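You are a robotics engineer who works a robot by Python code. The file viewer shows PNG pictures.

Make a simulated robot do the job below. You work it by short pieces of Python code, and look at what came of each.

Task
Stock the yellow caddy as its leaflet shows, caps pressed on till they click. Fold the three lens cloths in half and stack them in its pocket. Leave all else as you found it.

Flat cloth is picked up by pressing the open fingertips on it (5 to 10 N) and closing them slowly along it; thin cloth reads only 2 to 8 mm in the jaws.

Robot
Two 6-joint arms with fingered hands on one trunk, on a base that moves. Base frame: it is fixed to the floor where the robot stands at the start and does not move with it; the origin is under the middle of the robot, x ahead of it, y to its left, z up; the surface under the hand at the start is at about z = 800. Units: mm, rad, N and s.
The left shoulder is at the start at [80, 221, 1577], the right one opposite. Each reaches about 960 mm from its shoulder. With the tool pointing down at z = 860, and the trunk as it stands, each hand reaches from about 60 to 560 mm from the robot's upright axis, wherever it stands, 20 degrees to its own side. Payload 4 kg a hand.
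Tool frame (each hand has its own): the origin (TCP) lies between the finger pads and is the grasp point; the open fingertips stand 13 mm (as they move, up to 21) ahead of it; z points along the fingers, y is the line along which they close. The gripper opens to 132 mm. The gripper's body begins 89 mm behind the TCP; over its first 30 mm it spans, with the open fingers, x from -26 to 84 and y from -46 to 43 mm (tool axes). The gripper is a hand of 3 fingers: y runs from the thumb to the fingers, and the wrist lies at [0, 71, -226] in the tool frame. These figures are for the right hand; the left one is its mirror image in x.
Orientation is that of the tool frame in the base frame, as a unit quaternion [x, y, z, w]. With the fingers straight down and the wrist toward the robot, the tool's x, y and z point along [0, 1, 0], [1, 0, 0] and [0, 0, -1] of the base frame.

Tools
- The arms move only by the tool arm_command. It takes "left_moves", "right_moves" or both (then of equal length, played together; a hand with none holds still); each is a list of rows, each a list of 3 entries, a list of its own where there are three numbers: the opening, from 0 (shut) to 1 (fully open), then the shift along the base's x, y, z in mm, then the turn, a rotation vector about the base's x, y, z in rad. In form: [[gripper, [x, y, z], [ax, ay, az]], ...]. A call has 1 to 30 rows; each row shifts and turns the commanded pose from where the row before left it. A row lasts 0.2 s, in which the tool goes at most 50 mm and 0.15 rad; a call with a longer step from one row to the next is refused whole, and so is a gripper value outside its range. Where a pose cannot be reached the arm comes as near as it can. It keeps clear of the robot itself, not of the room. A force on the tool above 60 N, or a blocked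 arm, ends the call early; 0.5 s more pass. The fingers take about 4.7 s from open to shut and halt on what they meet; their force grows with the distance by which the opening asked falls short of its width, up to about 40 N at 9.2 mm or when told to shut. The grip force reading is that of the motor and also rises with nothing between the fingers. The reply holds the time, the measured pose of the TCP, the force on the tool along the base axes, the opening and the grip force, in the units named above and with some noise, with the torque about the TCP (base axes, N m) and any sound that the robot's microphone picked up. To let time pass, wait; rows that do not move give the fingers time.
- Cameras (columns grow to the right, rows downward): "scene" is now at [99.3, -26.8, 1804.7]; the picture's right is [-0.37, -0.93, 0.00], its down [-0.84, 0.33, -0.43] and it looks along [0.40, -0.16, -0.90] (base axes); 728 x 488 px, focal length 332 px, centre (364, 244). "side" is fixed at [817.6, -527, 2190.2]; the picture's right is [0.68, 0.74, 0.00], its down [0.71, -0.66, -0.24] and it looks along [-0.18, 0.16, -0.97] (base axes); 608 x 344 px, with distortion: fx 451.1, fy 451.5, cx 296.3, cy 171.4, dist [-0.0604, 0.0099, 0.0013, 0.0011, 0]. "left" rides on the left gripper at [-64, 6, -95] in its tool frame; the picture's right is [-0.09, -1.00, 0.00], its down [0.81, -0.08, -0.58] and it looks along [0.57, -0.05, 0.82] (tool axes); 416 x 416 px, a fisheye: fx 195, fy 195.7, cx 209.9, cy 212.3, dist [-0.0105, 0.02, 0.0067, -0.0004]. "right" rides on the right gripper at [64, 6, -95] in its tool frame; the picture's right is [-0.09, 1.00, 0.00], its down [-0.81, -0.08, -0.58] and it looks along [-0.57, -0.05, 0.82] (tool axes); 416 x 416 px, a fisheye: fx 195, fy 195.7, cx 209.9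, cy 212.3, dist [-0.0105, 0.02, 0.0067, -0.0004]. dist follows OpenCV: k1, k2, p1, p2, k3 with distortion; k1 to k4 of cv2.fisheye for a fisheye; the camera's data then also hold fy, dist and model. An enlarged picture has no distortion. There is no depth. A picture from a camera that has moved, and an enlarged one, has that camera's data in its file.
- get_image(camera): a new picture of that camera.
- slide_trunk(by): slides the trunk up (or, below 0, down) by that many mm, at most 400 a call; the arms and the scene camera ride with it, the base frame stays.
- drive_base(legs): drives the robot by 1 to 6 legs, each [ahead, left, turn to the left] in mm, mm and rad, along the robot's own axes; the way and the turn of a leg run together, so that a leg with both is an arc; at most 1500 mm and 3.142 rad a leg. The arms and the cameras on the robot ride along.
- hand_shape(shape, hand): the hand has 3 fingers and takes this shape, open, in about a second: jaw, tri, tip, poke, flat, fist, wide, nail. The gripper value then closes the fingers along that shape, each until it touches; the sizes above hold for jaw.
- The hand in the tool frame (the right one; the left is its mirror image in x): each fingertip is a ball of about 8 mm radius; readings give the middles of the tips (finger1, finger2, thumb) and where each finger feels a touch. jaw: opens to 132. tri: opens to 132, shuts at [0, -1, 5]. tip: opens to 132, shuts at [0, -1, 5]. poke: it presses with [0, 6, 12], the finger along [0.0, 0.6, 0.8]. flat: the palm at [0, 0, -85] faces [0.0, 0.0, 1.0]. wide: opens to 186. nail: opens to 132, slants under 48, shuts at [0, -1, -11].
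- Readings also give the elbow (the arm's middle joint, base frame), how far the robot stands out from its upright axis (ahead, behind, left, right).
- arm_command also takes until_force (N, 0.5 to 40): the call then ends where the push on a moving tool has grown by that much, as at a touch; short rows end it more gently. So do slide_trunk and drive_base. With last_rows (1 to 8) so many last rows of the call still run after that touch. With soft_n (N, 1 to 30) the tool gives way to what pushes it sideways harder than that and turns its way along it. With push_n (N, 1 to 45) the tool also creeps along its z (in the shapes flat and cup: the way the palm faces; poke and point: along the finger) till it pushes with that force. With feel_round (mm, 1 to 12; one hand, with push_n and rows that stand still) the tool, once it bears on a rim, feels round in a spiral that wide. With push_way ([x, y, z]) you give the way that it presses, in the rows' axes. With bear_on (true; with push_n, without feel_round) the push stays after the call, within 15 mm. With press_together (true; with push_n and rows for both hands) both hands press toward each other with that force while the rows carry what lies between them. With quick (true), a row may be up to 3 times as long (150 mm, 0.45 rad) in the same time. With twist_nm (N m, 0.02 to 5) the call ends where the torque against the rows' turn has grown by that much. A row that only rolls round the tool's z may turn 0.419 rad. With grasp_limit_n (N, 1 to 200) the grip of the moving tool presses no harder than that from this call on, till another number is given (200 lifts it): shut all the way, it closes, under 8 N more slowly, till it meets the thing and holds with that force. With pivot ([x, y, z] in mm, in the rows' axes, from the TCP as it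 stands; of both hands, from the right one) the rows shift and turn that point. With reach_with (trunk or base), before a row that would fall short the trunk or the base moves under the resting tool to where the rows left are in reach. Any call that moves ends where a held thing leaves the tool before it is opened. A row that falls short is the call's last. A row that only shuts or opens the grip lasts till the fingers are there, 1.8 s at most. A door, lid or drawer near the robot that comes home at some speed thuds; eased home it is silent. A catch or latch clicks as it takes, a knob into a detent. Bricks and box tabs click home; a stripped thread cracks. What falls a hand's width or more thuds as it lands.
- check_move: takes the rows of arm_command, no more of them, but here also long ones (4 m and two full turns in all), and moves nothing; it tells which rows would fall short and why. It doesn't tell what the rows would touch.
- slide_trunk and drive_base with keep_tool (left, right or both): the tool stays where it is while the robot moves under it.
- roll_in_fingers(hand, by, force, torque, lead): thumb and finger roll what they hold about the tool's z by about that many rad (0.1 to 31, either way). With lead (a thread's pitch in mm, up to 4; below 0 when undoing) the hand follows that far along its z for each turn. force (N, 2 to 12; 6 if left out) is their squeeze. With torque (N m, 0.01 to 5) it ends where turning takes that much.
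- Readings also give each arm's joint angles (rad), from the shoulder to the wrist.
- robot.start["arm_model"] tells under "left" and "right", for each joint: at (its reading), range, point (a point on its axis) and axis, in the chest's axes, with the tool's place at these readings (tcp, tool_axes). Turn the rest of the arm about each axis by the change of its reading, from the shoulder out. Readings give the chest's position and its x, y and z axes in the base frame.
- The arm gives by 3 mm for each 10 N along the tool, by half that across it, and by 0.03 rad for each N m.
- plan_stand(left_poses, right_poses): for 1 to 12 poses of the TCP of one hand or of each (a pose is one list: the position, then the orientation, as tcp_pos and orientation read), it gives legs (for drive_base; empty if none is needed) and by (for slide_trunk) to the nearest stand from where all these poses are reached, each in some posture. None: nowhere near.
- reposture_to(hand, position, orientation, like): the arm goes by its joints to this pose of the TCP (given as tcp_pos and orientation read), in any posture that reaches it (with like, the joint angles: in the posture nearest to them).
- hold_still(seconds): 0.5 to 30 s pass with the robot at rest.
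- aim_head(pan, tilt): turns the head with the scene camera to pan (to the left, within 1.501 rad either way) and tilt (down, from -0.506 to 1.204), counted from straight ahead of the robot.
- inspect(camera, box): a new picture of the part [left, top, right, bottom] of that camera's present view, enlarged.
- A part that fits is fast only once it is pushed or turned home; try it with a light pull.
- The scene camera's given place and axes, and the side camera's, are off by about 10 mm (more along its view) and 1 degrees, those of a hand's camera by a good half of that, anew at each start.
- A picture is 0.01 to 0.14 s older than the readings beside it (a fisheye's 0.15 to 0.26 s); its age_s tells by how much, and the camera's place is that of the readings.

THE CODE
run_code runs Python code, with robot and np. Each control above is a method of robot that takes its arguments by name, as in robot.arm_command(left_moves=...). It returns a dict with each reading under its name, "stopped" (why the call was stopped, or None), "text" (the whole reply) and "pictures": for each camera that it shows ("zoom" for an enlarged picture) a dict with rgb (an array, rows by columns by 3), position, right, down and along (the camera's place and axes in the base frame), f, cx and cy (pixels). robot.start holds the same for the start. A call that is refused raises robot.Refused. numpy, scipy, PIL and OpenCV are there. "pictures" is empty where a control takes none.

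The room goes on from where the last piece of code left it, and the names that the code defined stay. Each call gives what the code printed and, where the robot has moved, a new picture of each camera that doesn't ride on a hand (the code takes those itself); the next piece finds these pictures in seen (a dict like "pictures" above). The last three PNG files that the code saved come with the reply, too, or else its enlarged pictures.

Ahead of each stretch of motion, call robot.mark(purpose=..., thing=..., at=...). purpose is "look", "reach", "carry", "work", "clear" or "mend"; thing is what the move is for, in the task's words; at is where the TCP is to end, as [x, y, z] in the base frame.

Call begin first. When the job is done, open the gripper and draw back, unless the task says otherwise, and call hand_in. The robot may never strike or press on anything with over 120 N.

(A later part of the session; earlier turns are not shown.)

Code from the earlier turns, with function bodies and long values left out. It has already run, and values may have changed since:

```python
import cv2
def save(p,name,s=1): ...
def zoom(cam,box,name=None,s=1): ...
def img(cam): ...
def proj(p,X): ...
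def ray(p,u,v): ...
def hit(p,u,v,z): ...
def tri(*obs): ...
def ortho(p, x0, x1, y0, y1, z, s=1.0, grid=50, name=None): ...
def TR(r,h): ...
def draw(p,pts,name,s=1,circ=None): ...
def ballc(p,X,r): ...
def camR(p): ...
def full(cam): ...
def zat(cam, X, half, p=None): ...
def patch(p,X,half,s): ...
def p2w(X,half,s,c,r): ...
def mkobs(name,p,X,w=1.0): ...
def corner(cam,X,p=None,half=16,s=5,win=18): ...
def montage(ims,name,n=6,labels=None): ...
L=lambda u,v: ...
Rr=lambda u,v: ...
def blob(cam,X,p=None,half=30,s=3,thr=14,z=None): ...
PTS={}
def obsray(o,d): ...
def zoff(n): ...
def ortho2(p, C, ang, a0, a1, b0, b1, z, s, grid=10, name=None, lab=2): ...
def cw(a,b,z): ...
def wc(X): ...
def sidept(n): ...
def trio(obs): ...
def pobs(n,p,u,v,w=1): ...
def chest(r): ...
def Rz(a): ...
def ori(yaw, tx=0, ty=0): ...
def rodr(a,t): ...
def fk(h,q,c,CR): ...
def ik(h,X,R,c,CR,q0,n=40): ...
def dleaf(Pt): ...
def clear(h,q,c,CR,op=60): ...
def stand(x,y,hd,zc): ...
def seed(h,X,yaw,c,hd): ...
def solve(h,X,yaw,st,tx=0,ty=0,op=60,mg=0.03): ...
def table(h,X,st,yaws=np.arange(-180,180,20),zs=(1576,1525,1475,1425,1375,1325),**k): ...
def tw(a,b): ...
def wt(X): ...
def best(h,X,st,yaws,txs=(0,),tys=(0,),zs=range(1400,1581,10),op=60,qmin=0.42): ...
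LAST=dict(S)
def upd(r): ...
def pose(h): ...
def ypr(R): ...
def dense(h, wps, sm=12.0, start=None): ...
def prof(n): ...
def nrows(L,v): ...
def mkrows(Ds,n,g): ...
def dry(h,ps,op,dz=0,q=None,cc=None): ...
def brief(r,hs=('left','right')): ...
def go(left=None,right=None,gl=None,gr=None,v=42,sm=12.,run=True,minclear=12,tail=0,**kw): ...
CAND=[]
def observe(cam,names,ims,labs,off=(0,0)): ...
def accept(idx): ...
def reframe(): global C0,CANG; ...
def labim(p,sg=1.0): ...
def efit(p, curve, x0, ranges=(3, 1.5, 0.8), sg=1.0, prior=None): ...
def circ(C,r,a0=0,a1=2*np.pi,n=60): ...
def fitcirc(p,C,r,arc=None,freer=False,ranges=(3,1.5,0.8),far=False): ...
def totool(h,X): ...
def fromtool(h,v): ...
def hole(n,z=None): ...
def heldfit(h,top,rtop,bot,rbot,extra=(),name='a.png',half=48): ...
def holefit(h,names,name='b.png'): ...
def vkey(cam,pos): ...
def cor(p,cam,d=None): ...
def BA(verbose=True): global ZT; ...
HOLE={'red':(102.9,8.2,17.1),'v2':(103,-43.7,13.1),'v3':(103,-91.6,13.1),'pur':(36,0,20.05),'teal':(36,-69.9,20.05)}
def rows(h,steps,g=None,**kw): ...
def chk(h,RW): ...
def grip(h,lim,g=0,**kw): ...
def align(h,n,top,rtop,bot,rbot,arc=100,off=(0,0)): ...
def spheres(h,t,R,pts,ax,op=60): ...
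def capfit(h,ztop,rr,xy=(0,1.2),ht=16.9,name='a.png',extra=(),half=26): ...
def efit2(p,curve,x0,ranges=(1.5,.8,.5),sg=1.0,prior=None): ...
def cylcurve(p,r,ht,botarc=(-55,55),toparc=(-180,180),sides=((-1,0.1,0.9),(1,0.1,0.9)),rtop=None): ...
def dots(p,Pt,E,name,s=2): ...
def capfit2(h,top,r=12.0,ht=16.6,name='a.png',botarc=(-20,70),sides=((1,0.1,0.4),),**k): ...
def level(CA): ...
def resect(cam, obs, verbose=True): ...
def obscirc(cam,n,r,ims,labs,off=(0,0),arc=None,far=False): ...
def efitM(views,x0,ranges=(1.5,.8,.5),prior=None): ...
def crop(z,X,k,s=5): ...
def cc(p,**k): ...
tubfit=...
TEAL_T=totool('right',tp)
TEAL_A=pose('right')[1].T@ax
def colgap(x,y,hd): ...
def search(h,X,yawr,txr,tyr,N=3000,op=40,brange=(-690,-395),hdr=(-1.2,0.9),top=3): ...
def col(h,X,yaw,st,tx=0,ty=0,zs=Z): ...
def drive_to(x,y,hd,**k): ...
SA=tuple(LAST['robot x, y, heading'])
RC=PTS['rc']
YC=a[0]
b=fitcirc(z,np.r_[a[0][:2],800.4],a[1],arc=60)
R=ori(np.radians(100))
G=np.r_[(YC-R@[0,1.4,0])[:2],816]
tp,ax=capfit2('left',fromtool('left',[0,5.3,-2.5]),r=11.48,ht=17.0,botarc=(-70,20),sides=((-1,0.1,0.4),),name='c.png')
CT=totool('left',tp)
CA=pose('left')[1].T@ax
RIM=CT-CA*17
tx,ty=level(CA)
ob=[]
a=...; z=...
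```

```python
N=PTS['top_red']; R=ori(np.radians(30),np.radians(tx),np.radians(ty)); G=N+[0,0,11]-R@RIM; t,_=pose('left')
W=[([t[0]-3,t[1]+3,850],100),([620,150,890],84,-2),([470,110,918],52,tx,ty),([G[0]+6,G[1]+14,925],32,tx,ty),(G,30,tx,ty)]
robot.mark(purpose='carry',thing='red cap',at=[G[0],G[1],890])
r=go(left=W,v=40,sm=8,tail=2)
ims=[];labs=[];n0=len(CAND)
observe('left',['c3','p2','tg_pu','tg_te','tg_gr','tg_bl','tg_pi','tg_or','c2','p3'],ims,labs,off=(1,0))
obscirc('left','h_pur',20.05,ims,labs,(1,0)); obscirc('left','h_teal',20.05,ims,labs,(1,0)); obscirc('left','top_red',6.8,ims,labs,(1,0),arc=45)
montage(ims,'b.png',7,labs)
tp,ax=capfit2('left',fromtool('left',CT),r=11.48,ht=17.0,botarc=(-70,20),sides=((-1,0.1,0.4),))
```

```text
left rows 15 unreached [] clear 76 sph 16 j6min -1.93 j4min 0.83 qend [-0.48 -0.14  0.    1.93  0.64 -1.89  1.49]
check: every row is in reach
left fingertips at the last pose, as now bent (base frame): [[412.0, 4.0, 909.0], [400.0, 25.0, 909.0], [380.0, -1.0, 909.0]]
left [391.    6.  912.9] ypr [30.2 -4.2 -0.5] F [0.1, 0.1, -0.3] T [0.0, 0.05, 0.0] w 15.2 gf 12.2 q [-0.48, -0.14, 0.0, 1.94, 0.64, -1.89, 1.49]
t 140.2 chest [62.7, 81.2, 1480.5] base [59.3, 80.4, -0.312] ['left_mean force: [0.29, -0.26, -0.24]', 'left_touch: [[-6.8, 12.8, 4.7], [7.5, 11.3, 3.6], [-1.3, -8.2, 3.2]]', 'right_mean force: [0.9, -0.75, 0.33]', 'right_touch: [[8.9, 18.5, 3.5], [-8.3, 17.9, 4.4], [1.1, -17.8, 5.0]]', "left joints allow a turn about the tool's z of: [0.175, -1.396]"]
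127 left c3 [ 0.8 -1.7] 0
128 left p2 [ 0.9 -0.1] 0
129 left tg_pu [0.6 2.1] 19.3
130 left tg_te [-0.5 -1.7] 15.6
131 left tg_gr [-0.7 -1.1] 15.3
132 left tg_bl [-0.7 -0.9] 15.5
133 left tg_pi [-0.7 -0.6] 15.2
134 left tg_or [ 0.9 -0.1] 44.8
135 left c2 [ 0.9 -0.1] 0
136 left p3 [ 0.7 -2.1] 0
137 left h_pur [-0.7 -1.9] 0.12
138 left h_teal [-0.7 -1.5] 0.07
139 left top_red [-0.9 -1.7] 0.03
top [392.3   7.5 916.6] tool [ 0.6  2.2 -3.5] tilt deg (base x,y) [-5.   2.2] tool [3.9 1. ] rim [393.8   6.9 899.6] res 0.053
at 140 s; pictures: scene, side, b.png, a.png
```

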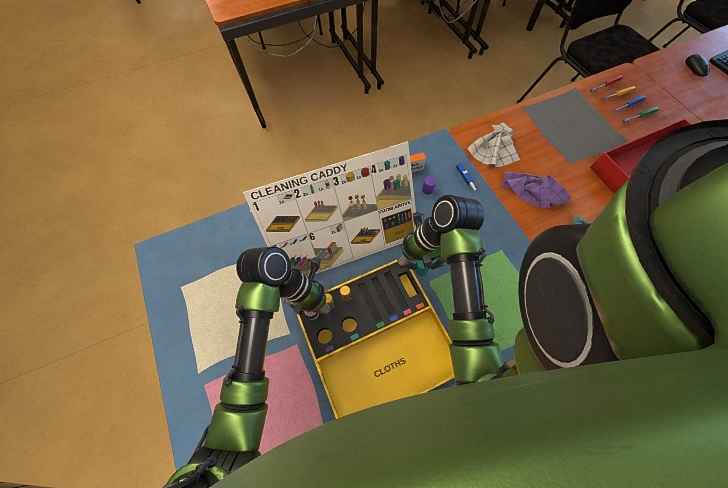

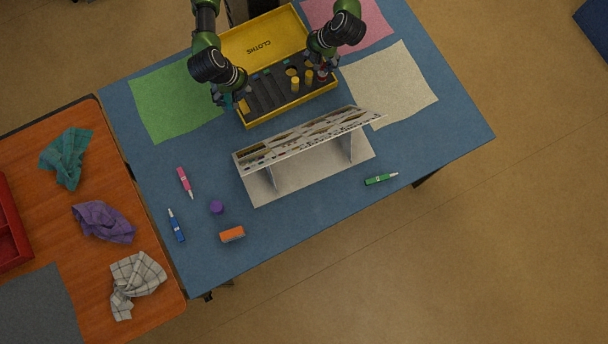

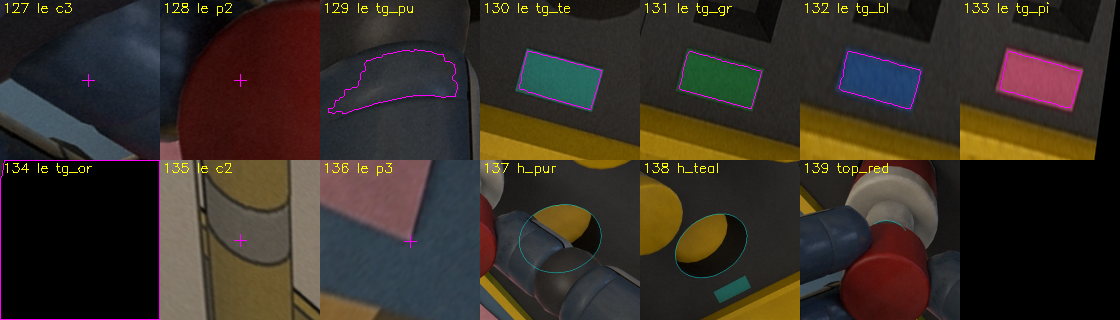

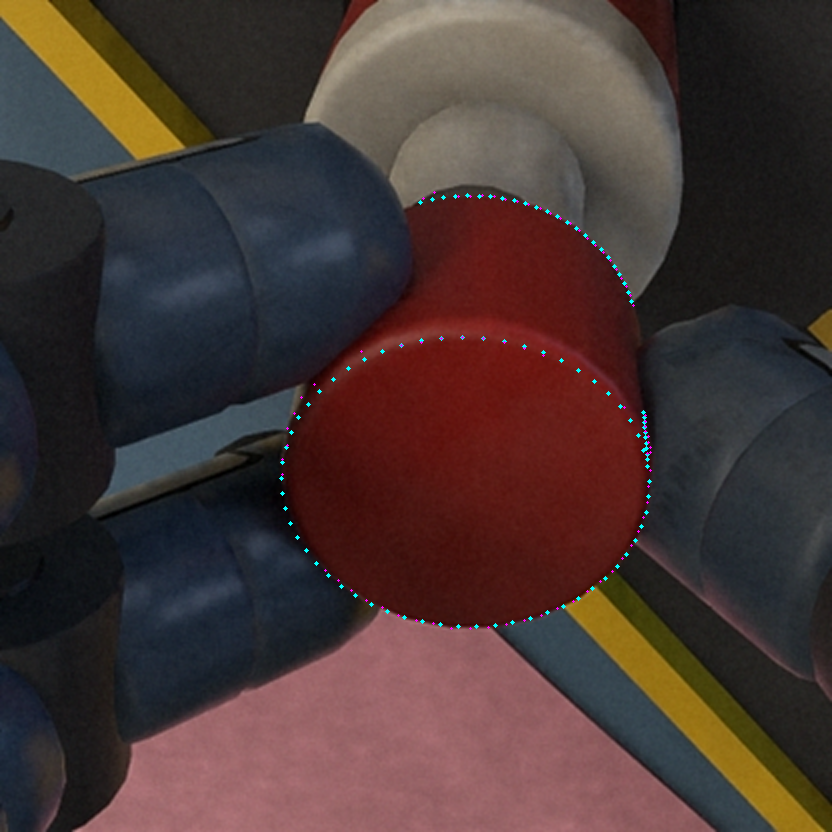

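```python
resect('left',[CAND[i] for i in (130,131,132,133,136,138,139)])
ims=[];labs=[];n1=len(CAND)
observe('scene',['tg_pu','tg_te','tg_gr','tg_bl','tg_pi','c1'],ims,labs); resect('scene',CAND[n1:])
zh=zat('left',tp+[0,0,-7],26); zc=zat('scene',N,30); zs=zat('side',N,30)
cv=cylcurve(zh,11.5,17.0,botarc=(-75,10),toparc=(95,285),sides=((-1,0.0,0.15),))
x,E,e=efit2(zh,cv,np.r_[tp+[.8,1.5,0],-0.04,-0.02],ranges=(1.5,1,.6,.4)); ax=np.r_[x[3:5],1]; rim=x[:3]-ax*17; tp=x[:3]
print(tp.round(1),np.degrees(x[3:]).round(1),'rim',rim.round(1),'shift',(N-rim).round(1),e)
full_=cylcurve(zh,11.5,17.0)(x)[0]
montage([cv2.resize(dots(zh,full_,None,None),(600,600))]+[draw(crop(z,N+[0,0,12],60),[circ(tp,11.4)[0],circ(rim,11.5)[0],circ(N,6.8)[0]],None) for z in(zc,zs)],'a.png',3)
```

```text
view [-1.8  0.7 -0.1] [-0.07  0.04 -0.08] [('tg_te', 0.3), ('tg_gr', 0.0), ('tg_bl', 0.1), ('tg_pi', 0.2), ('p3', 0.0), ('h_teal', 0.1), ('top_red', 0.1)]
140 scene tg_pu [0.4 0.6] 16.2
141 scene tg_te [0.5 0.4] 15.7
142 scene tg_gr [0.5 0.5] 15.7
143 scene tg_bl [0.5 0.5] 15.9
144 scene tg_pi [0.5 0.6] 15.7
145 scene c1 [0.5 0.7] 0
view [ 0.2 -0.  -0.1] [-0.    0.03  0.  ] [('tg_pu', 0.1), ('tg_te', 0.1), ('tg_gr', 0.1), ('tg_bl', 0.0), ('tg_pi', 0.0), ('c1', 0.0)]
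[393.9   8.1 917.5] [-2.  -1.6] rim [394.5   8.6 900.5] shift [  0.9   0.2 -11.7] 0.03043388590211086
at 140 s; pictures: a.png
```

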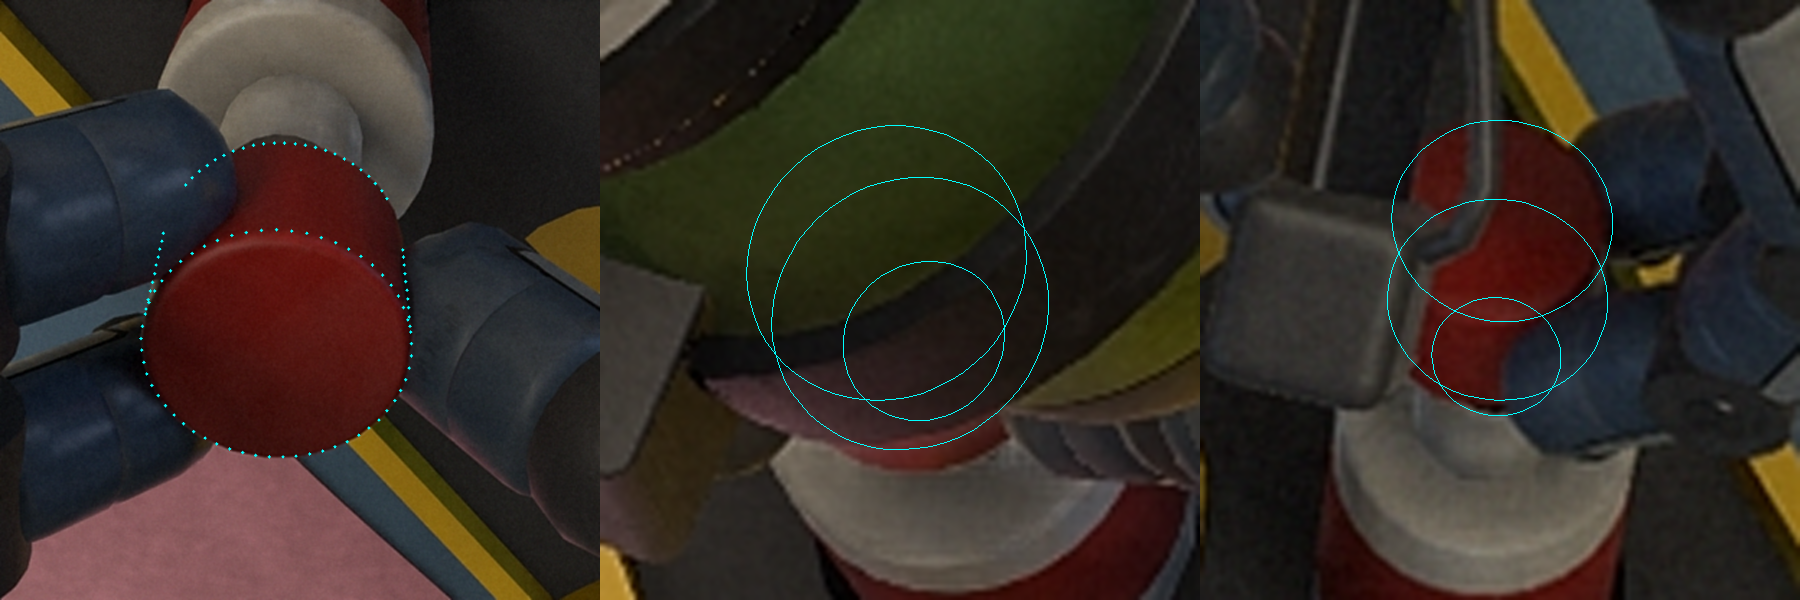

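```python
t0,_=pose('left'); tgt=t0+[1.7,-0.25,0]
r=rows('left',[(1.7,-0.25,-3,-0.025,0.03,0),(0,0,-3.5)])
d=tgt-pose('left')[0]; print(d)
r=rows('left',[(d[0]*.7,d[1]*.7,-1.5)]+[(0,0,-2.5)]*10,until_force=5); sunk=t0[2]-r['left_tcp_pos'][2]; print('sunk',sunk,r['left_fingertips'])
```

```text
left [392.6   5.3 906.4] ypr [30.2 -2.3 -1.2] F [0.0, 0.0, 0.1] T [-0.01, 0.01, 0.0] w 15.2 gf 12.2 q [-0.45, -0.14, 0.0, 1.91, 0.67, -1.88, 1.46]
t 141.2 chest [62.6, 81.3, 1480.5] base [59.3, 80.4, -0.312] ['left_touch: [[-7.7, 13.2, 3.3], [8.2, 12.0, 4.9], [-1.5, -8.1, 3.6]]', 'right_touch: [[8.7, 17.3, 3.4], [-9.5, 18.4, 3.8], [1.3, -18.0, 5.5]]', "left joints allow a turn about the tool's z of: [0.175, -1.396]"]
[0.1  0.45 6.5 ]
STOPPED: stopped in row 9 (left hand): the force on the tool changed by as much as was asked; the commanded pose now lies on the row's line, as far along as the tool got
left [393.1   5.9 892.3] ypr [30.2 -2.3 -1. ] F [0.2, 0.2, 0.7] T [0.01, 0.04, -0.01] w 15.5 gf 12.0 q [-0.45, -0.14, 0.0, 1.87, 0.66, -1.85, 1.43]
t 143.5 chest [62.8, 81.2, 1480.4] base [59.3, 80.4, -0.312] ['left_touch: [[-7.2, 11.8, 4.3], [8.1, 10.8, 3.9], [-0.9, -8.3, 3.2]]', 'right_touch: [[9.3, 18.7, 3.9], [-9.2, 18.5, 3.6], [0.2, -17.8, 5.1]]', "left joints allow a turn about the tool's z of: [0.175, -1.571]", "stopped in row 9 (left hand): the force on the tool changed by as much as was asked; the commanded pose now lies on the row's line, as far along as the tool got"]
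sunk 20.600000000000023 [[-11.4, 16.0, 4.7], [11.6, 14.7, 3.9], [0.0, -14.0, 4.4]]
at 143 s; pictures: scene, side
```

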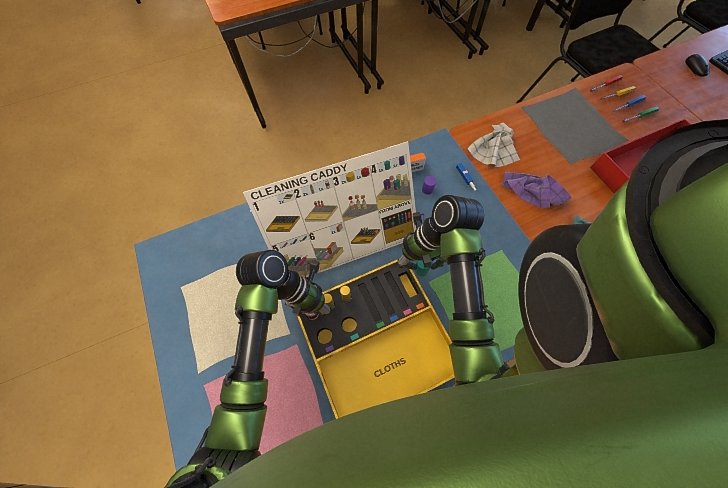

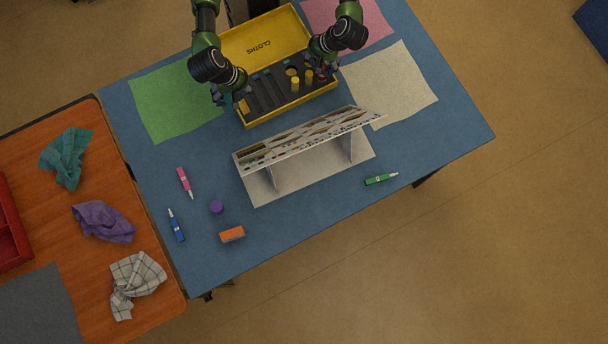

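```python
robot.mark(purpose='work',thing='red cap',at=[394,7,900])
r=rows('left',[(0,0,0)],g=0.23)
zh=zat('left',N+[0,0,-3],26); cv=cylcurve(zh,11.6,17.0,botarc=(-70,70),toparc=(95,265),sides=((-1,0.0,0.6),(1,0,0.6)))
x,E,e=efit2(zh,cv,np.r_[N+[-0.9,-1.7,5],0,0],ranges=(2,1.5,1,.6,.4)); tp=x[:3]; print(tp.round(1),np.degrees(x[3:]).round(1),e); dots(zh,cv(x)[0],E,'a.png');
```

```text
left [393.    5.9 892.3] ypr [30.2 -2.3 -1. ] F [0.3, -0.3, -0.1] T [0.05, 0.06, -0.02] w 30.1 gf 0.1 q [-0.45, -0.14, 0.0, 1.87, 0.66, -1.85, 1.43]
t 144.8 chest [62.6, 81.3, 1480.5] base [59.3, 80.4, -0.312] ['left_mean force: [0.22, -0.07, 0.25]', 'right_mean force: [0.94, -0.79, 0.36]', 'right_touch: [[9.0, 17.5, 4.1], [-8.9, 18.5, 4.0], [1.5, -17.8, 5.4]]', "left joints allow a turn about the tool's z of: [0.175, -1.571]"]
[395.5   7.6 895.9] [ 0.5 -0.9] 0.027764494555414465
at 145 s; pictures: scene, side, a.png
```

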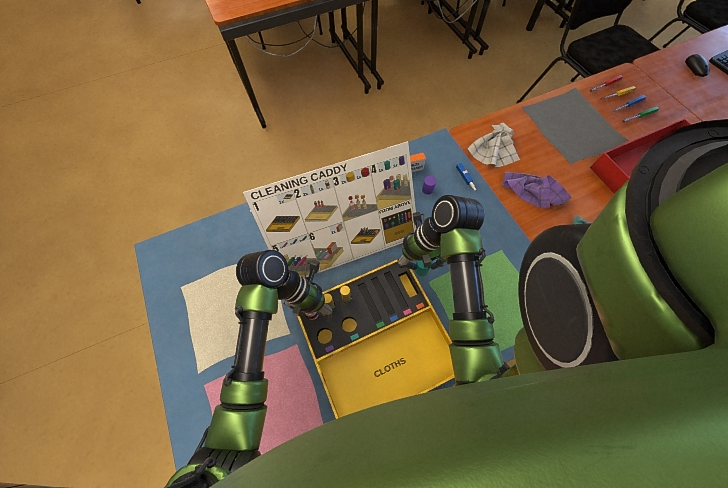

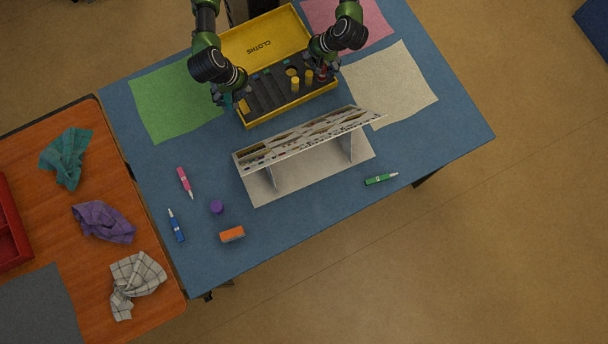

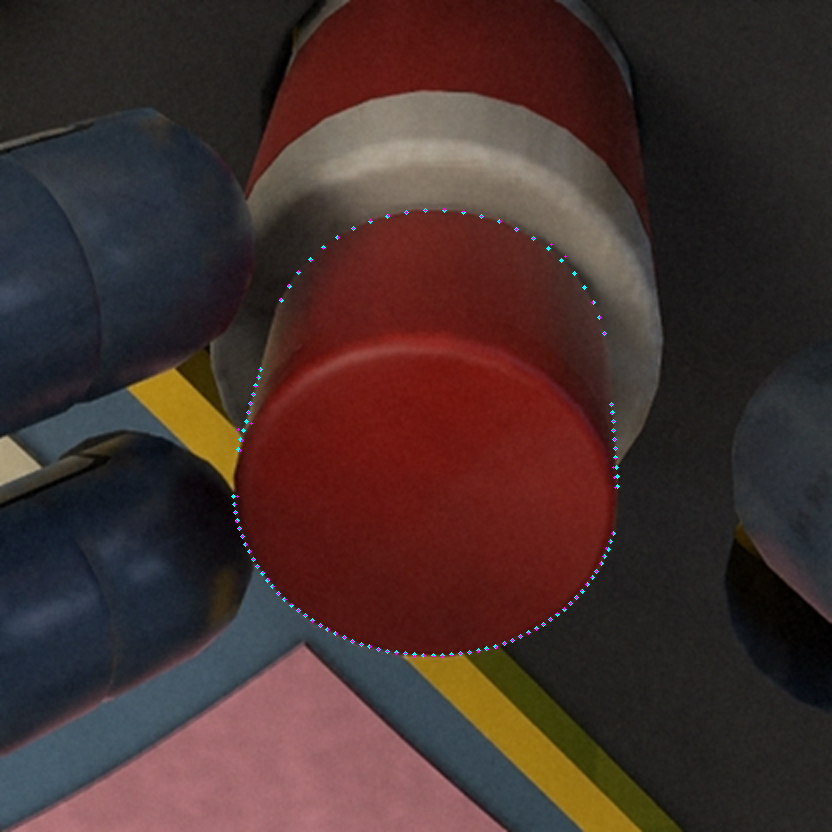

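```python
R=ori(np.radians(30),np.radians(-2.5),0); G=np.array([395.3,7.9,895.5+4.5])-R@[0,0.3,12.5]; print(G)
r=go(left=[(G,30,-2.5,0)],v=12)
r=rows('left',[(0,0,0)],g=0,grasp_limit_n=25); print(r['left_fingertips'])
t,R=pose('left'); f=np.array(r['left_fingertips']); mid=t+R@((f[0]+f[1])/2+[0,-0.7,8]); d=np.array([395.3,7.9])-mid[:2]; print(d)
d=np.clip(d,-2,2)
r=rows('left',[(d[0],d[1],-2.5)]+[(0,0,-2)]*12,until_force=33); print(r['left_fingertips'])
```

```text
[394.56824594   7.4775216  912.47501695]
left rows 3 unreached [] clear 112 sph 15 j6min -1.92 j4min 1.87 qend [-0.44 -0.12  0.    1.9   0.67 -1.92  1.48]
left [394.7   7.1 911.7] ypr [29.7 -2.5 -0.2] F [0.3, 0.1, -0.4] T [-0.02, 0.07, -0.02] w 30.4 gf 0.0 q [-0.45, -0.13, 0.0, 1.92, 0.67, -1.92, 1.47]
t 145.9 chest [62.6, 81.2, 1480.5] base [59.3, 80.4, -0.312] ['right_touch: [[8.4, 17.5, 4.4], [-9.2, 19.2, 3.5], [0.2, -18.1, 4.9]]', "left joints allow a turn about the tool's z of: [0.0, -1.571]"]
left [394.7   7.2 911.7] ypr [29.7 -2.5 -0.2] F [0.4, 0.0, -0.4] T [0.0, 0.08, -0.02] w 0.0 gf 21.9 q [-0.45, -0.13, 0.0, 1.92, 0.67, -1.92, 1.47]
t 147.8 chest [62.6, 81.3, 1480.5] base [59.3, 80.4, -0.312] ['left_mean force: [0.39, 0.06, -0.48]', 'right_mean force: [0.92, -0.8, 0.37]', 'right_touch: [[8.3, 17.7, 3.7], [-7.9, 18.6, 3.8], [0.8, -18.6, 4.8]]', "left joints allow a turn about the tool's z of: [0.0, -1.571]"]
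[[-12.3, 6.1, 4.7], [12.6, 3.8, 4.5], [0.7, -4.2, 3.0]]
[-3.50108359 -1.77734054]
STOPPED: stopped in row 11 (left hand): the force on the tool changed by as much as was asked; the commanded pose now lies on the row's line, as far along as the tool got
left [393.7   5.  906.9] ypr [29.7 -2.6  0.1] F [0.3, 2.0, 5.7] T [0.07, 0.1, -0.02] w 0.0 gf 24.8 q [-0.46, -0.12, 0.0, 1.9, 0.66, -1.9, 1.47]
t 150.5 chest [62.7, 81.4, 1480.1] base [59.3, 80.4, -0.312] ['right_touch: [[9.3, 17.9, 3.7], [-8.3, 19.5, 4.4], [1.1, -18.2, 5.0]]', "left joints allow a turn about the tool's z of: [0.175, -1.396]", 'heard: snap', "stopped in row 11 (left hand): the force on the tool changed by as much as was asked; the commanded pose now lies on the row's line, as far along as the tool got"]
[[-12.8, 3.4, 2.8], [13.1, 0.1, 3.0], [0.5, 0.2, 0.0]]
at 150 s; pictures: scene, side
```

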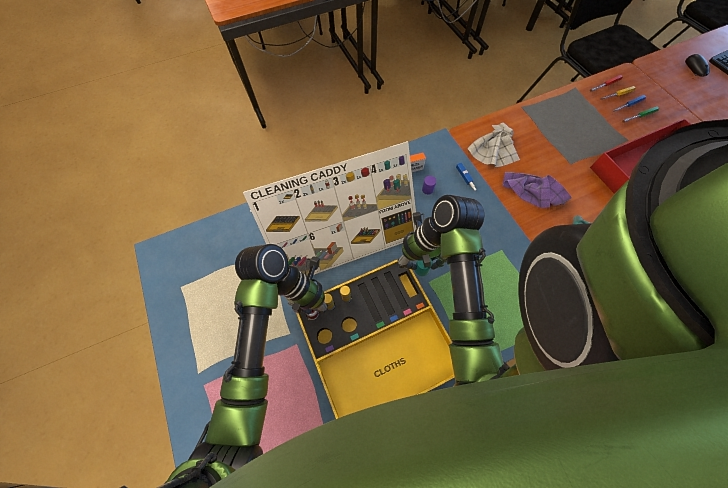

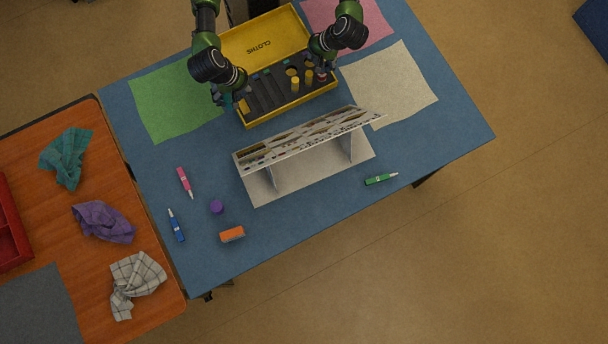

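```python
t,_=pose('left'); tx,ty=level(TEAL_A); R=ori(np.radians(-105),np.radians(tx),np.radians(ty)); FOOT=TEAL_T-TEAL_A*50; H=hole('teal'); G=H+[0,0,11]-R@FOOT; print(tx,ty,G)
WL=[([t[0],t[1]+3,935],36,-4),([450,120,950],62),([600,190,990],105),([715,170,1010],130)]
WR=[([300,-150,915],-110,tx,ty),([G[0],G[1]-8,900],-105,tx,ty),(G,-105,tx,ty)]
robot.mark(purpose='carry',thing='teal tub',at=[G[0],G[1],849])
r=go(left=WL,right=WR,gl=lambda u:0 if u<0.15 else 0.34,tail=2,sm=8)
def tubalign(n,top,A):
    z=zat('right',hole(n),36); a=fitcirc(z,hole(n),HOLE[n][2],arc=65,ranges=(3.5,2,1,.6))
    top=fromtool('right',top); ax0=pose('right')[1]@A; z=zat('right',top+[0,0,-26],48); cv=cylcurve(z,18.55,50,botarc=(-60,60),sides=(),rtop=18.85)
    x,E,e=efit2(z,cv,np.r_[top,ax0[:2]],ranges=(3,2,1.2,.7,.4),prior=lambda x:[(x[2]-top[2])*0.6]); ax=np.r_[x[3:5],1]; ax/=np.linalg.norm(ax); foot=x[:3]-ax*50
    print('top tool',totool('right',x[:3]).round(1),'tilt',np.degrees(x[3:]).round(1),'foot',foot.round(1),'hole',a[0].round(1),(a[0]-hole(n)).round(1),a[3],'shift',(a[0]-foot).round(1),round(e,3))
    dots(z,np.vstack([cv(x)[0],a[2]]),None,'a.png'); return a[0]-foot,x[3:]
d,tl=tubalign('teal',TEAL_T,TEAL_A)
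ims=[];labs=[];n0=len(CAND)
observe('right',['tg_pu','tg_gr','tg_bl','tg_pi','tg_or'],ims,labs); obscirc('right','h_pur',20.05,ims,labs); montage(ims,'b.png',6,labs)
```

```text
-9.94874805971066 0.3464171807141012 [311.25698211 -45.42635374 882.89951449]
left rows 16 unreached [] clear 118 sph 15 j6min -1.92 j4min 1.71 qend [ 0.22  0.28  0.    1.71  0.47 -1.46  2.44]
right rows 16 unreached [] clear 133 sph 13 j6min -1.84 j4min 2.04 qend [-0.63 -0.36  0.    2.04  0.44 -1.39  2.13]
check: every row is in reach
left fingertips at the last pose, as now bent (base frame): [[721.0, 181.0, 1005.0], [705.0, 163.0, 1005.0], [713.0, 171.0, 1008.0]]
right fingertips at the last pose, as now bent (base frame): [[317.0, -70.0, 882.0], [294.0, -65.0, 882.0], [317.0, -22.0, 875.0]]
left [ 713.4  171.1 1008. ] ypr [129.8   0.5   0. ] F [0.1, -0.1, -0.2] T [0.0, 0.01, -0.01] w 45.6 gf 0.0 q [0.23, 0.26, 0.0, 1.73, 0.48, -1.46, 2.44]
right [310.9 -45.  882.5] ypr [-105.    -9.8    0.3] F [0.2, -1.3, 0.2] T [0.24, 0.06, 0.02] w 32.5 gf 10.2 q [-0.64, -0.37, 0.0, 2.05, 0.44, -1.38, 2.14]
t 154.2 chest [63.7, 81.9, 1480.5] base [59.3, 80.4, -0.312] ['left_mean force: [0.3, -0.09, -0.22]', 'right_mean force: [0.37, -0.75, -0.22]', 'right_touch: [[8.9, 17.7, 3.5], [-8.2, 20.0, 4.7], [0.6, -17.8, 4.6]]', "left joints allow a turn about the tool's z of: [1.047, -0.524]", "right joints allow a turn about the tool's z of: [0.698, -0.873]"]
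top tool [ -0.8   3.6 -10.5] tilt [-1.   0.7] foot [310.5 -47.1 843.5] hole [311.7 -46.9 832.6] [1.2 0.4 0. ] 0.06 shift [  1.2   0.2 -10.9] 0.054
146 right tg_pu [ -2.2 -11.5] 33.5
147 right tg_gr [ -8.1 -11.7] 27.0
148 right tg_bl [ 2.1 -0.2] 14.6
149 right tg_pi [1.8 1. ] 15.1
150 right tg_or [2.  1.5] 14.8
151 right h_pur [ 1.2 -0.1] 0.09
at 154 s; pictures: scene, side, a.png, b.png
```

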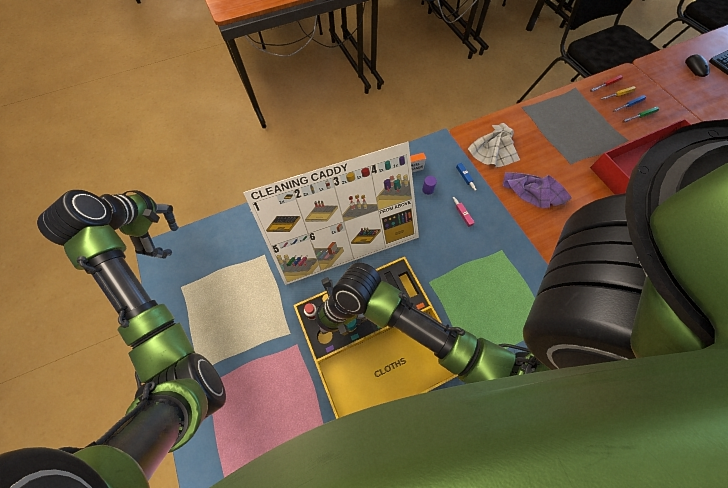

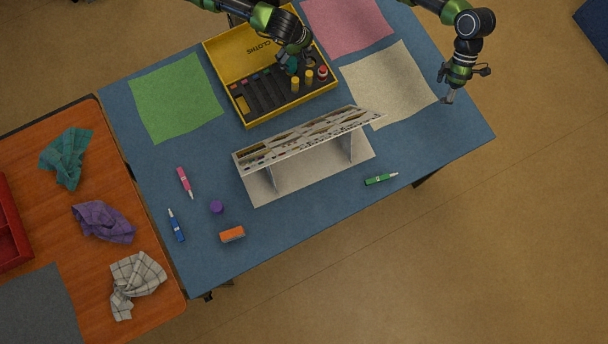

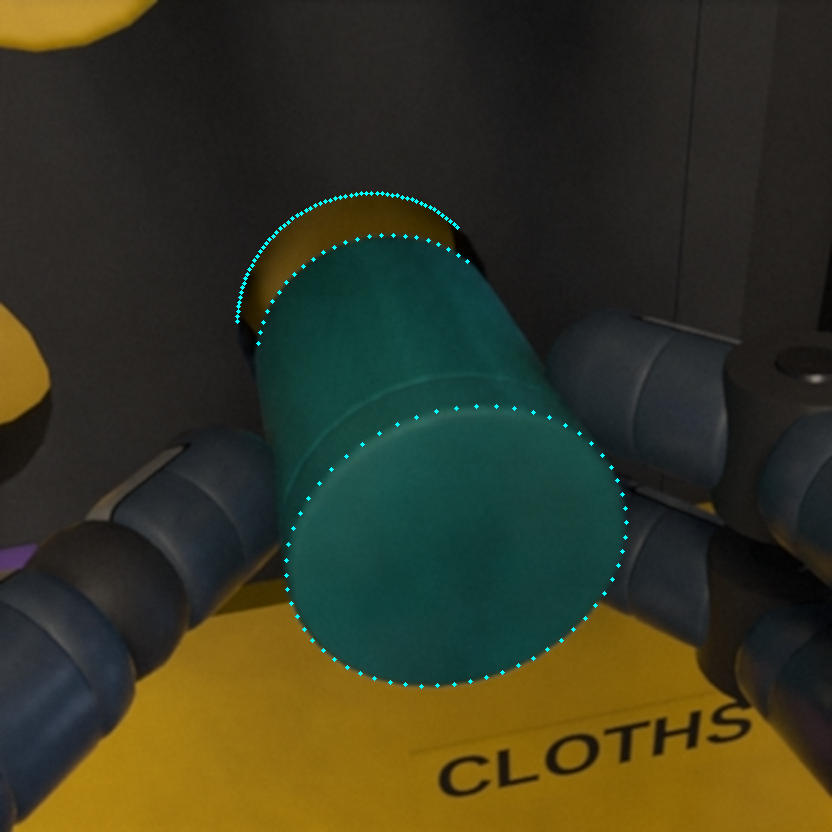

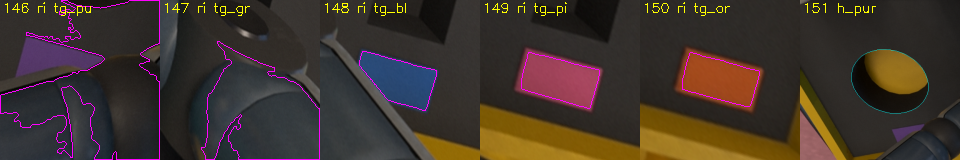

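```python
r=rows('right',[(0.9,0.1,-3),(0.4,0,-5)]+[(0,0,-5)]*4+[(0,0,-2.5)]*3,until_force=3.5)
if r['right_tcp_pos'][2]<853:
    robot.mark(purpose='clear',thing='teal tub',at=[311,-45,885])
    r=rows('right',[(0,0,0.8)],g=0.37)
t,_=pose('right'); PU=PTS['pur']; R=ori(np.radians(-125),np.radians(-6)); GP_=np.r_[PU[:2],841]-R@[0,0.8,4.5]; G=np.r_[GP_[:2],880]
W=[([t[0],t[1],895],-105,-10),([295,-170,905],-110,-8),([320,-440,905],-130,-6),([440,-530,900],-128,-6),([G[0]-5,G[1]-2,892],-125,-6),(G,-125,-6)]
_=go(right=W,run=False,gr=0.45,tail=2)
col('right',GP_,-125,SA,-6,0,zs=(1480,)); 
for yaw in(-105,-115,-125): col('right',hole('pur',890),yaw,SA,-6,0,zs=(1480,)); col('right',hole('pur',852),yaw,SA,-6,0,zs=(1480,))
```

```text
STOPPED: stopped in row 9 (right hand): the force on the tool changed by as much as was asked; the commanded pose now lies on the row's line, as far along as the tool got
right [312.6 -44.5 851.7] ypr [-105.1   -9.7    0.2] F [0.4, -0.7, 0.9] T [0.11, 0.04, 0.02] w 31.9 gf 10.0 q [-0.64, -0.36, 0.0, 1.96, 0.45, -1.3, 2.1]
t 156.7 chest [63.9, 81.8, 1480.4] base [59.3, 80.4, -0.312] ['right_touch: [[8.1, 17.4, 4.2], [-8.5, 19.1, 4.0], [0.0, -19.1, 6.1]]', "right joints allow a turn about the tool's z of: [0.698, -1.047]", "stopped in row 9 (right hand): the force on the tool changed by as much as was asked; the commanded pose now lies on the row's line, as far along as the tool got"]
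right [312.6 -44.4 853.1] ypr [-105.    -9.6    0.3] F [-0.1, -1.8, 4.6] T [0.2, 0.05, 0.02] w 49.9 gf 0.0 q [-0.64, -0.36, 0.0, 1.96, 0.45, -1.31, 2.1]
t 157.9 chest [63.4, 81.8, 1480.6] base [59.3, 80.4, -0.312] ['right_touch: [-, -, [-2.0, -37.2, 14.5]]', "right joints allow a turn about the tool's z of: [0.698, -1.047]"]
right rows 19 unreached [] clear 22 sph 16 j6min -1.89 j4min 0.91 qend [ 0.49  0.56  0.    0.91  0.58 -1.59  1.36]
check: every row is in reach
right fingertips at the last pose, as now bent (base frame): [[481.0, -553.0, 878.0], [462.0, -539.0, 877.0], [509.0, -492.0, 871.0]]
right [ 490. -520.  845.] -125 [(55, [0.6, 0.8, -1.5, 1.3])]
right [329.  20. 890.] -105 [(172, [-0.3, 2.0, -1.3, 2.3])]
right [329.  20. 852.] -105 [(154, [-0.3, 1.9, -1.2, 2.2])]
right [329.  20. 890.] -115 [(171, [-0.3, 2.0, -1.2, 2.5])]
right [329.  20. 852.] -115 [(153, [-0.3, 1.9, -1.1, 2.4])]
right [329.  20. 890.] -125 [(172, [-0.3, 2.0, -1.2, 2.7])]
right [329.  20. 852.] -125 [(154, [-0.3, 1.9, -1.1, 2.6])]
at 158 s; pictures: scene, side
```

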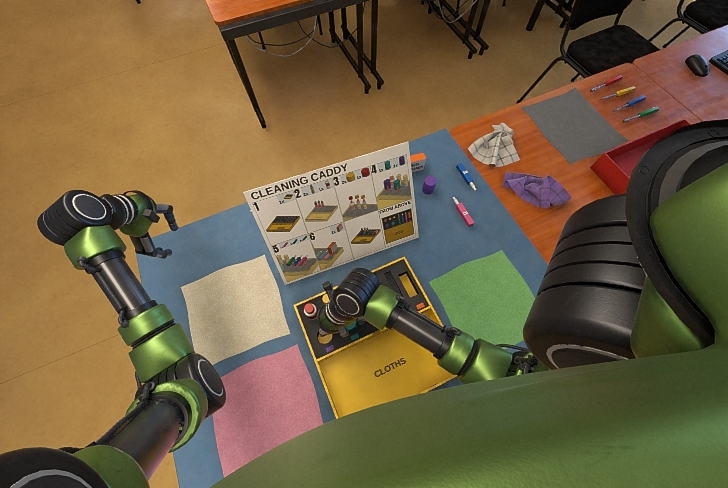

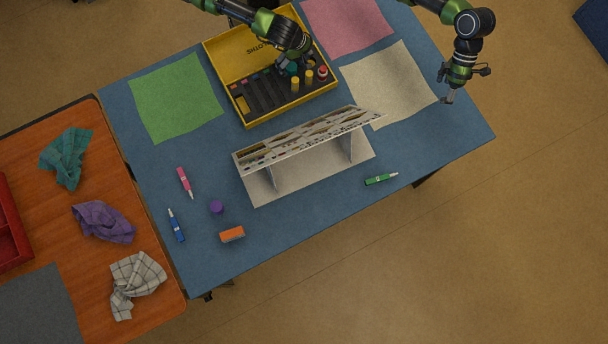

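```python
W=[([t[0],t[1],898],-105,-10),([295,-170,905],-110,-8),([312,-450,905],-132,-6),([430,-545,900],-130,-6),([G[0]-5,G[1]-4,893],-125,-6),(G,-125,-6)]
robot.mark(purpose='reach',thing='purple tub',at=GP_.round().tolist())
r=go(right=W,gr=0.45,tail=2,sm=9)
z=zat('right',PU,35); a=fitcirc(z,PU,18.7,freer=True); print(a[0].round(1),a[1],a[3],(a[0]-PU).round(1)); draw(z,[a[2]],'a.png',1); TC=a[0]
def topcheck(n,zt,rr,ims):
    ob=[]
    for cam in('scene','side'):
        z=zat(cam,hole(n,zt),20); a=fitcirc(z,hole(n,zt),rr,ranges=(2.5,1.5,.7)); ob.append(mkobs(n,z,a[0])); ims.append(cv2.resize(draw(crop(z,hole(n,zt-12),85,3),[a[2]],None),(340,340)))
    X,e=trio(ob); print(n,X.round(1),e,(X-hole(n,0)).round(1))
ims=[]
for n,zt,rr in[('teal',858.5,18.7),('red',894,11.3),('v2',904.5,12.1),('v3',904.5,12.1)]: topcheck(n,zt,rr,ims)
montage(ims,'b.png',4)
```

```text
right rows 20 unreached [] clear 40 sph 16 j6min -1.89 j4min 0.91 qend [ 0.49  0.56  0.    0.91  0.58 -1.59  1.36]
check: every row is in reach
right fingertips at the last pose, as now bent (base frame): [[481.0, -553.0, 878.0], [462.0, -539.0, 877.0], [509.0, -492.0, 871.0]]
right [ 490.5 -520.5  879.2] ypr [-1.25e+02 -6.30e+00 -1.00e-01] F [0.3, -0.4, 0.2] T [0.08, 0.04, 0.02] w 59.8 gf 0.1 q [0.48, 0.54, 0.0, 0.95, 0.58, -1.61, 1.37]
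t 163.3 chest [65.0, 80.3, 1480.5] base [59.3, 80.4, -0.312] ['left_mean force: [0.07, -0.02, -0.24]', 'right_mean force: [0.27, -0.53, 0.09]', "right joints allow a turn about the tool's z of: [1.396, -0.873]"]
[ 489.8 -521.2  851. ] 18.95880441911531 0.06 [ 0.5 -0.2  0. ]
teal [310.4 -46.3 859.5] [0.32, 0.32] [-1.000e-01  1.000e+00  8.595e+02]
red [395.4  10.  894.4] [0.53, 0.53] [-3.000e-01 -4.000e-01  8.944e+02]
v2 [382.1 -38.5 905.5] [0.33, 0.33] [ -0.    1.2 905.5]
v3 [368.9 -85.6 905.5] [0.41, 0.41] [-5.000e-01  2.000e-01  9.055e+02]
at 163 s; pictures: scene, side, a.png, b.png
```

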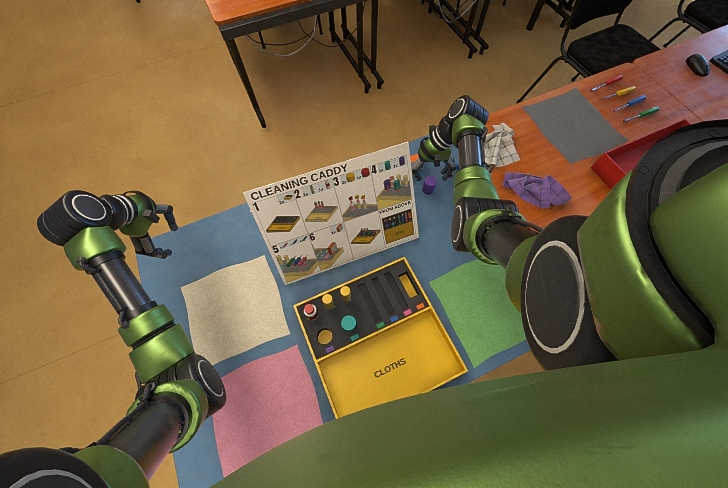

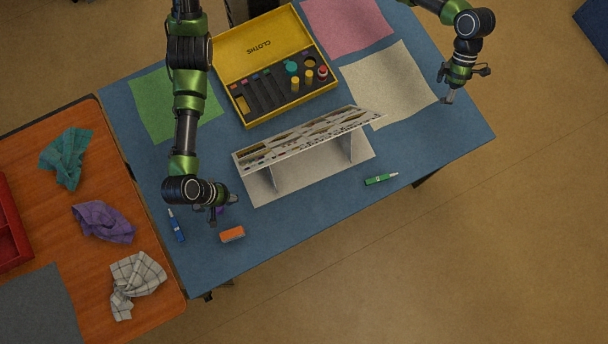

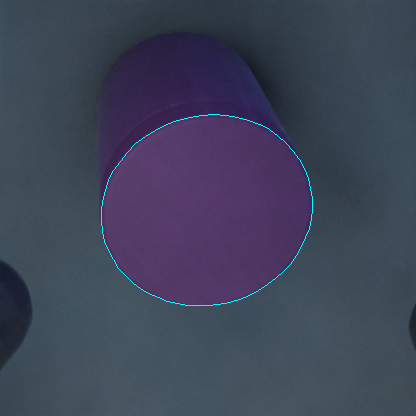

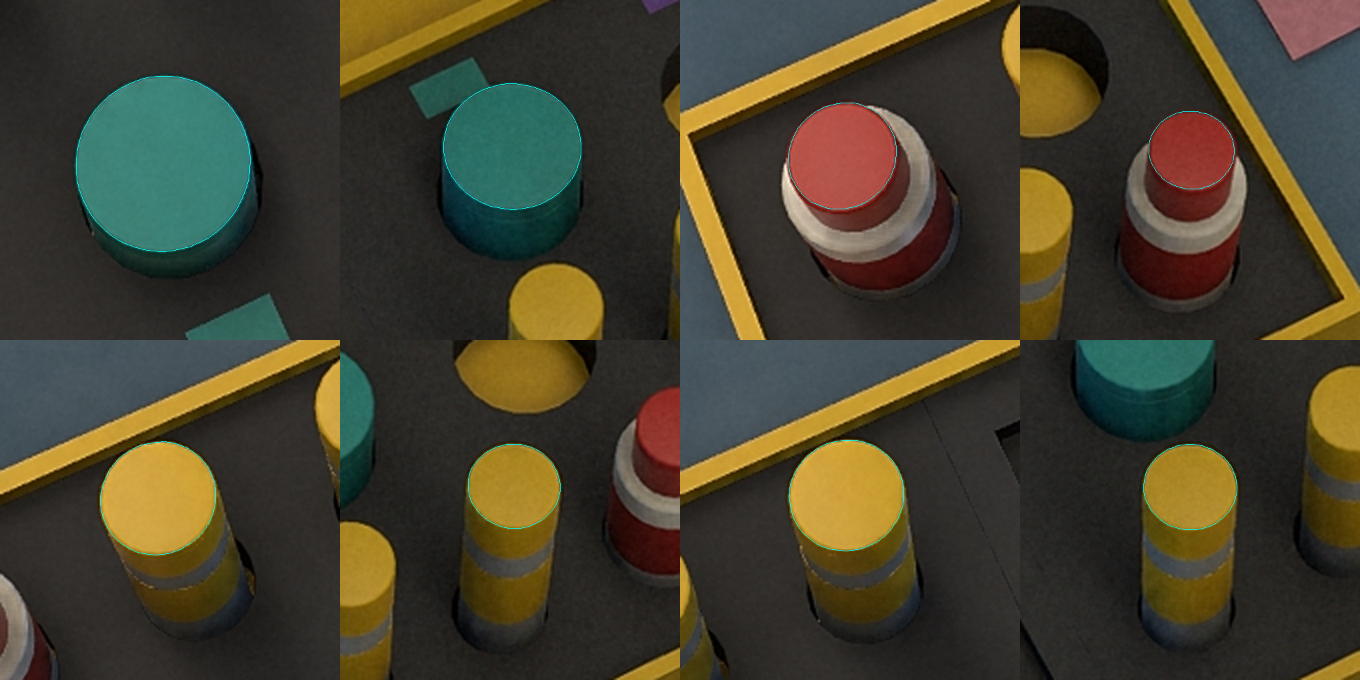

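```python
R=ori(np.radians(-125),np.radians(-6)); GP_=np.r_[TC[:2],842]-R@[0,0.8,4.5]
r=go(right=[(GP_,-125,-6)],gr=0.39,v=16)
grip('right',10)
tp,ax=tubfit('right',TC,name='c.png'); PUR_T=totool('right',tp); PUR_A=pose('right')[1].T@ax
tx,ty=level(PUR_A); R=ori(np.radians(-115),np.radians(tx),np.radians(ty)); H=hole('pur'); G=H+[-1,0,11]-R@(PUR_T-PUR_A*50); t,_=pose('right'); print(tx,ty,G)
W=[([t[0]-3,t[1]-2,885],-125,tx,ty),([430,-545,900],-130,tx,ty),([312,-450,908],-132,tx,ty),([295,-190,922],-112,tx,ty),([305,-50,928],-113,tx,ty),([G[0]-1,G[1]+1,922],-115,tx,ty),(G,-115,tx,ty)]
robot.mark(purpose='carry',thing='purple tub',at=[G[0],G[1],855])
r=go(right=W,tail=2,sm=8)
d,tl=tubalign('pur',PUR_T,PUR_A)
```

```text
right rows 3 unreached [] clear 49 sph 12 j6min -1.56 j4min 0.75 qend [ 0.49  0.6   0.    0.75  0.58 -1.49  1.29]
right [ 489.7 -519.7  846.4] ypr [-1.25e+02 -6.30e+00 -1.00e-01] F [0.2, -0.3, 0.6] T [0.05, 0.04, 0.01] w 51.8 gf 0.1 q [0.48, 0.57, 0.0, 0.8, 0.58, -1.51, 1.3]
t 164.4 chest [65.1, 80.3, 1480.5] base [59.3, 80.4, -0.312] ["right joints allow a turn about the tool's z of: [1.396, -0.524]"]
right [ 489.5 -519.6  846.1] ypr [-1.25e+02 -6.30e+00 -1.00e-01] F [0.5, -0.6, 0.3] T [0.1, 0.1, 0.02] w 32.9 gf 8.3 q [0.48, 0.57, 0.0, 0.8, 0.58, -1.51, 1.3]
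t 166.3 chest [65.1, 80.2, 1480.5] base [59.3, 80.4, -0.312] ['left_mean force: [0.07, 0.0, -0.25]', 'right_mean force: [0.35, -0.32, 0.25]', 'right_touch: [[10.6, 19.0, 3.6], [-8.0, 18.2, 3.6], [0.2, -17.4, 4.2]]', "right joints allow a turn about the tool's z of: [1.396, -0.524]"]
[[11.8, 25.6, 4.7], [-11.8, 23.1, 4.9], [-0.2, -23.5, 3.3]]
top [ 489.7 -522.1  852. ] tool [ 1.6  2.6 -5.6] tilt [-0.3  0.1] foot [ 490.  -522.2  802. ] res 0.066
-6.3561902879920575 -0.37410528100927243 [327.28881037  22.62625705 887.73442876]
right rows 22 unreached [] clear 47 sph 16 j6min -1.91 j4min 0.81 qend [-0.82 -0.29  0.    1.99  0.36 -1.24  2.48]
check: every row is in reach
right fingertips at the last pose, as now bent (base frame): [[328.0, -6.0, 886.0], [307.0, 6.0, 886.0], [338.0, 44.0, 883.0]]
right [328.3  23.2 888.7] ypr [-114.7   -6.    -0.5] F [0.2, -0.7, 0.7] T [0.13, 0.03, 0.01] w 31.0 gf 10.3 q [-0.82, -0.29, 0.0, 2.0, 0.36, -1.24, 2.48]
t 171.8 chest [63.9, 82.0, 1480.5] base [59.3, 80.4, -0.312] ['left_mean force: [0.06, 0.03, -0.47]', 'right_mean force: [-0.01, -0.4, 0.72]', 'right_touch: [[10.1, 18.2, 3.7], [-7.3, 18.3, 3.8], [-0.6, -17.4, 3.6]]', "right joints allow a turn about the tool's z of: [0.349, -1.222]"]
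top tool [ 1.6  2.6 -5. ] tilt [ 0.7 -0.6] foot [328.3  21.2 843.9] hole [330.2  20.2 832.6] [1.2 0.  0. ] 0.06 shift [  1.9  -1.  -11.3] 0.049
at 172 s; pictures: scene, side, c.png, a.png
```

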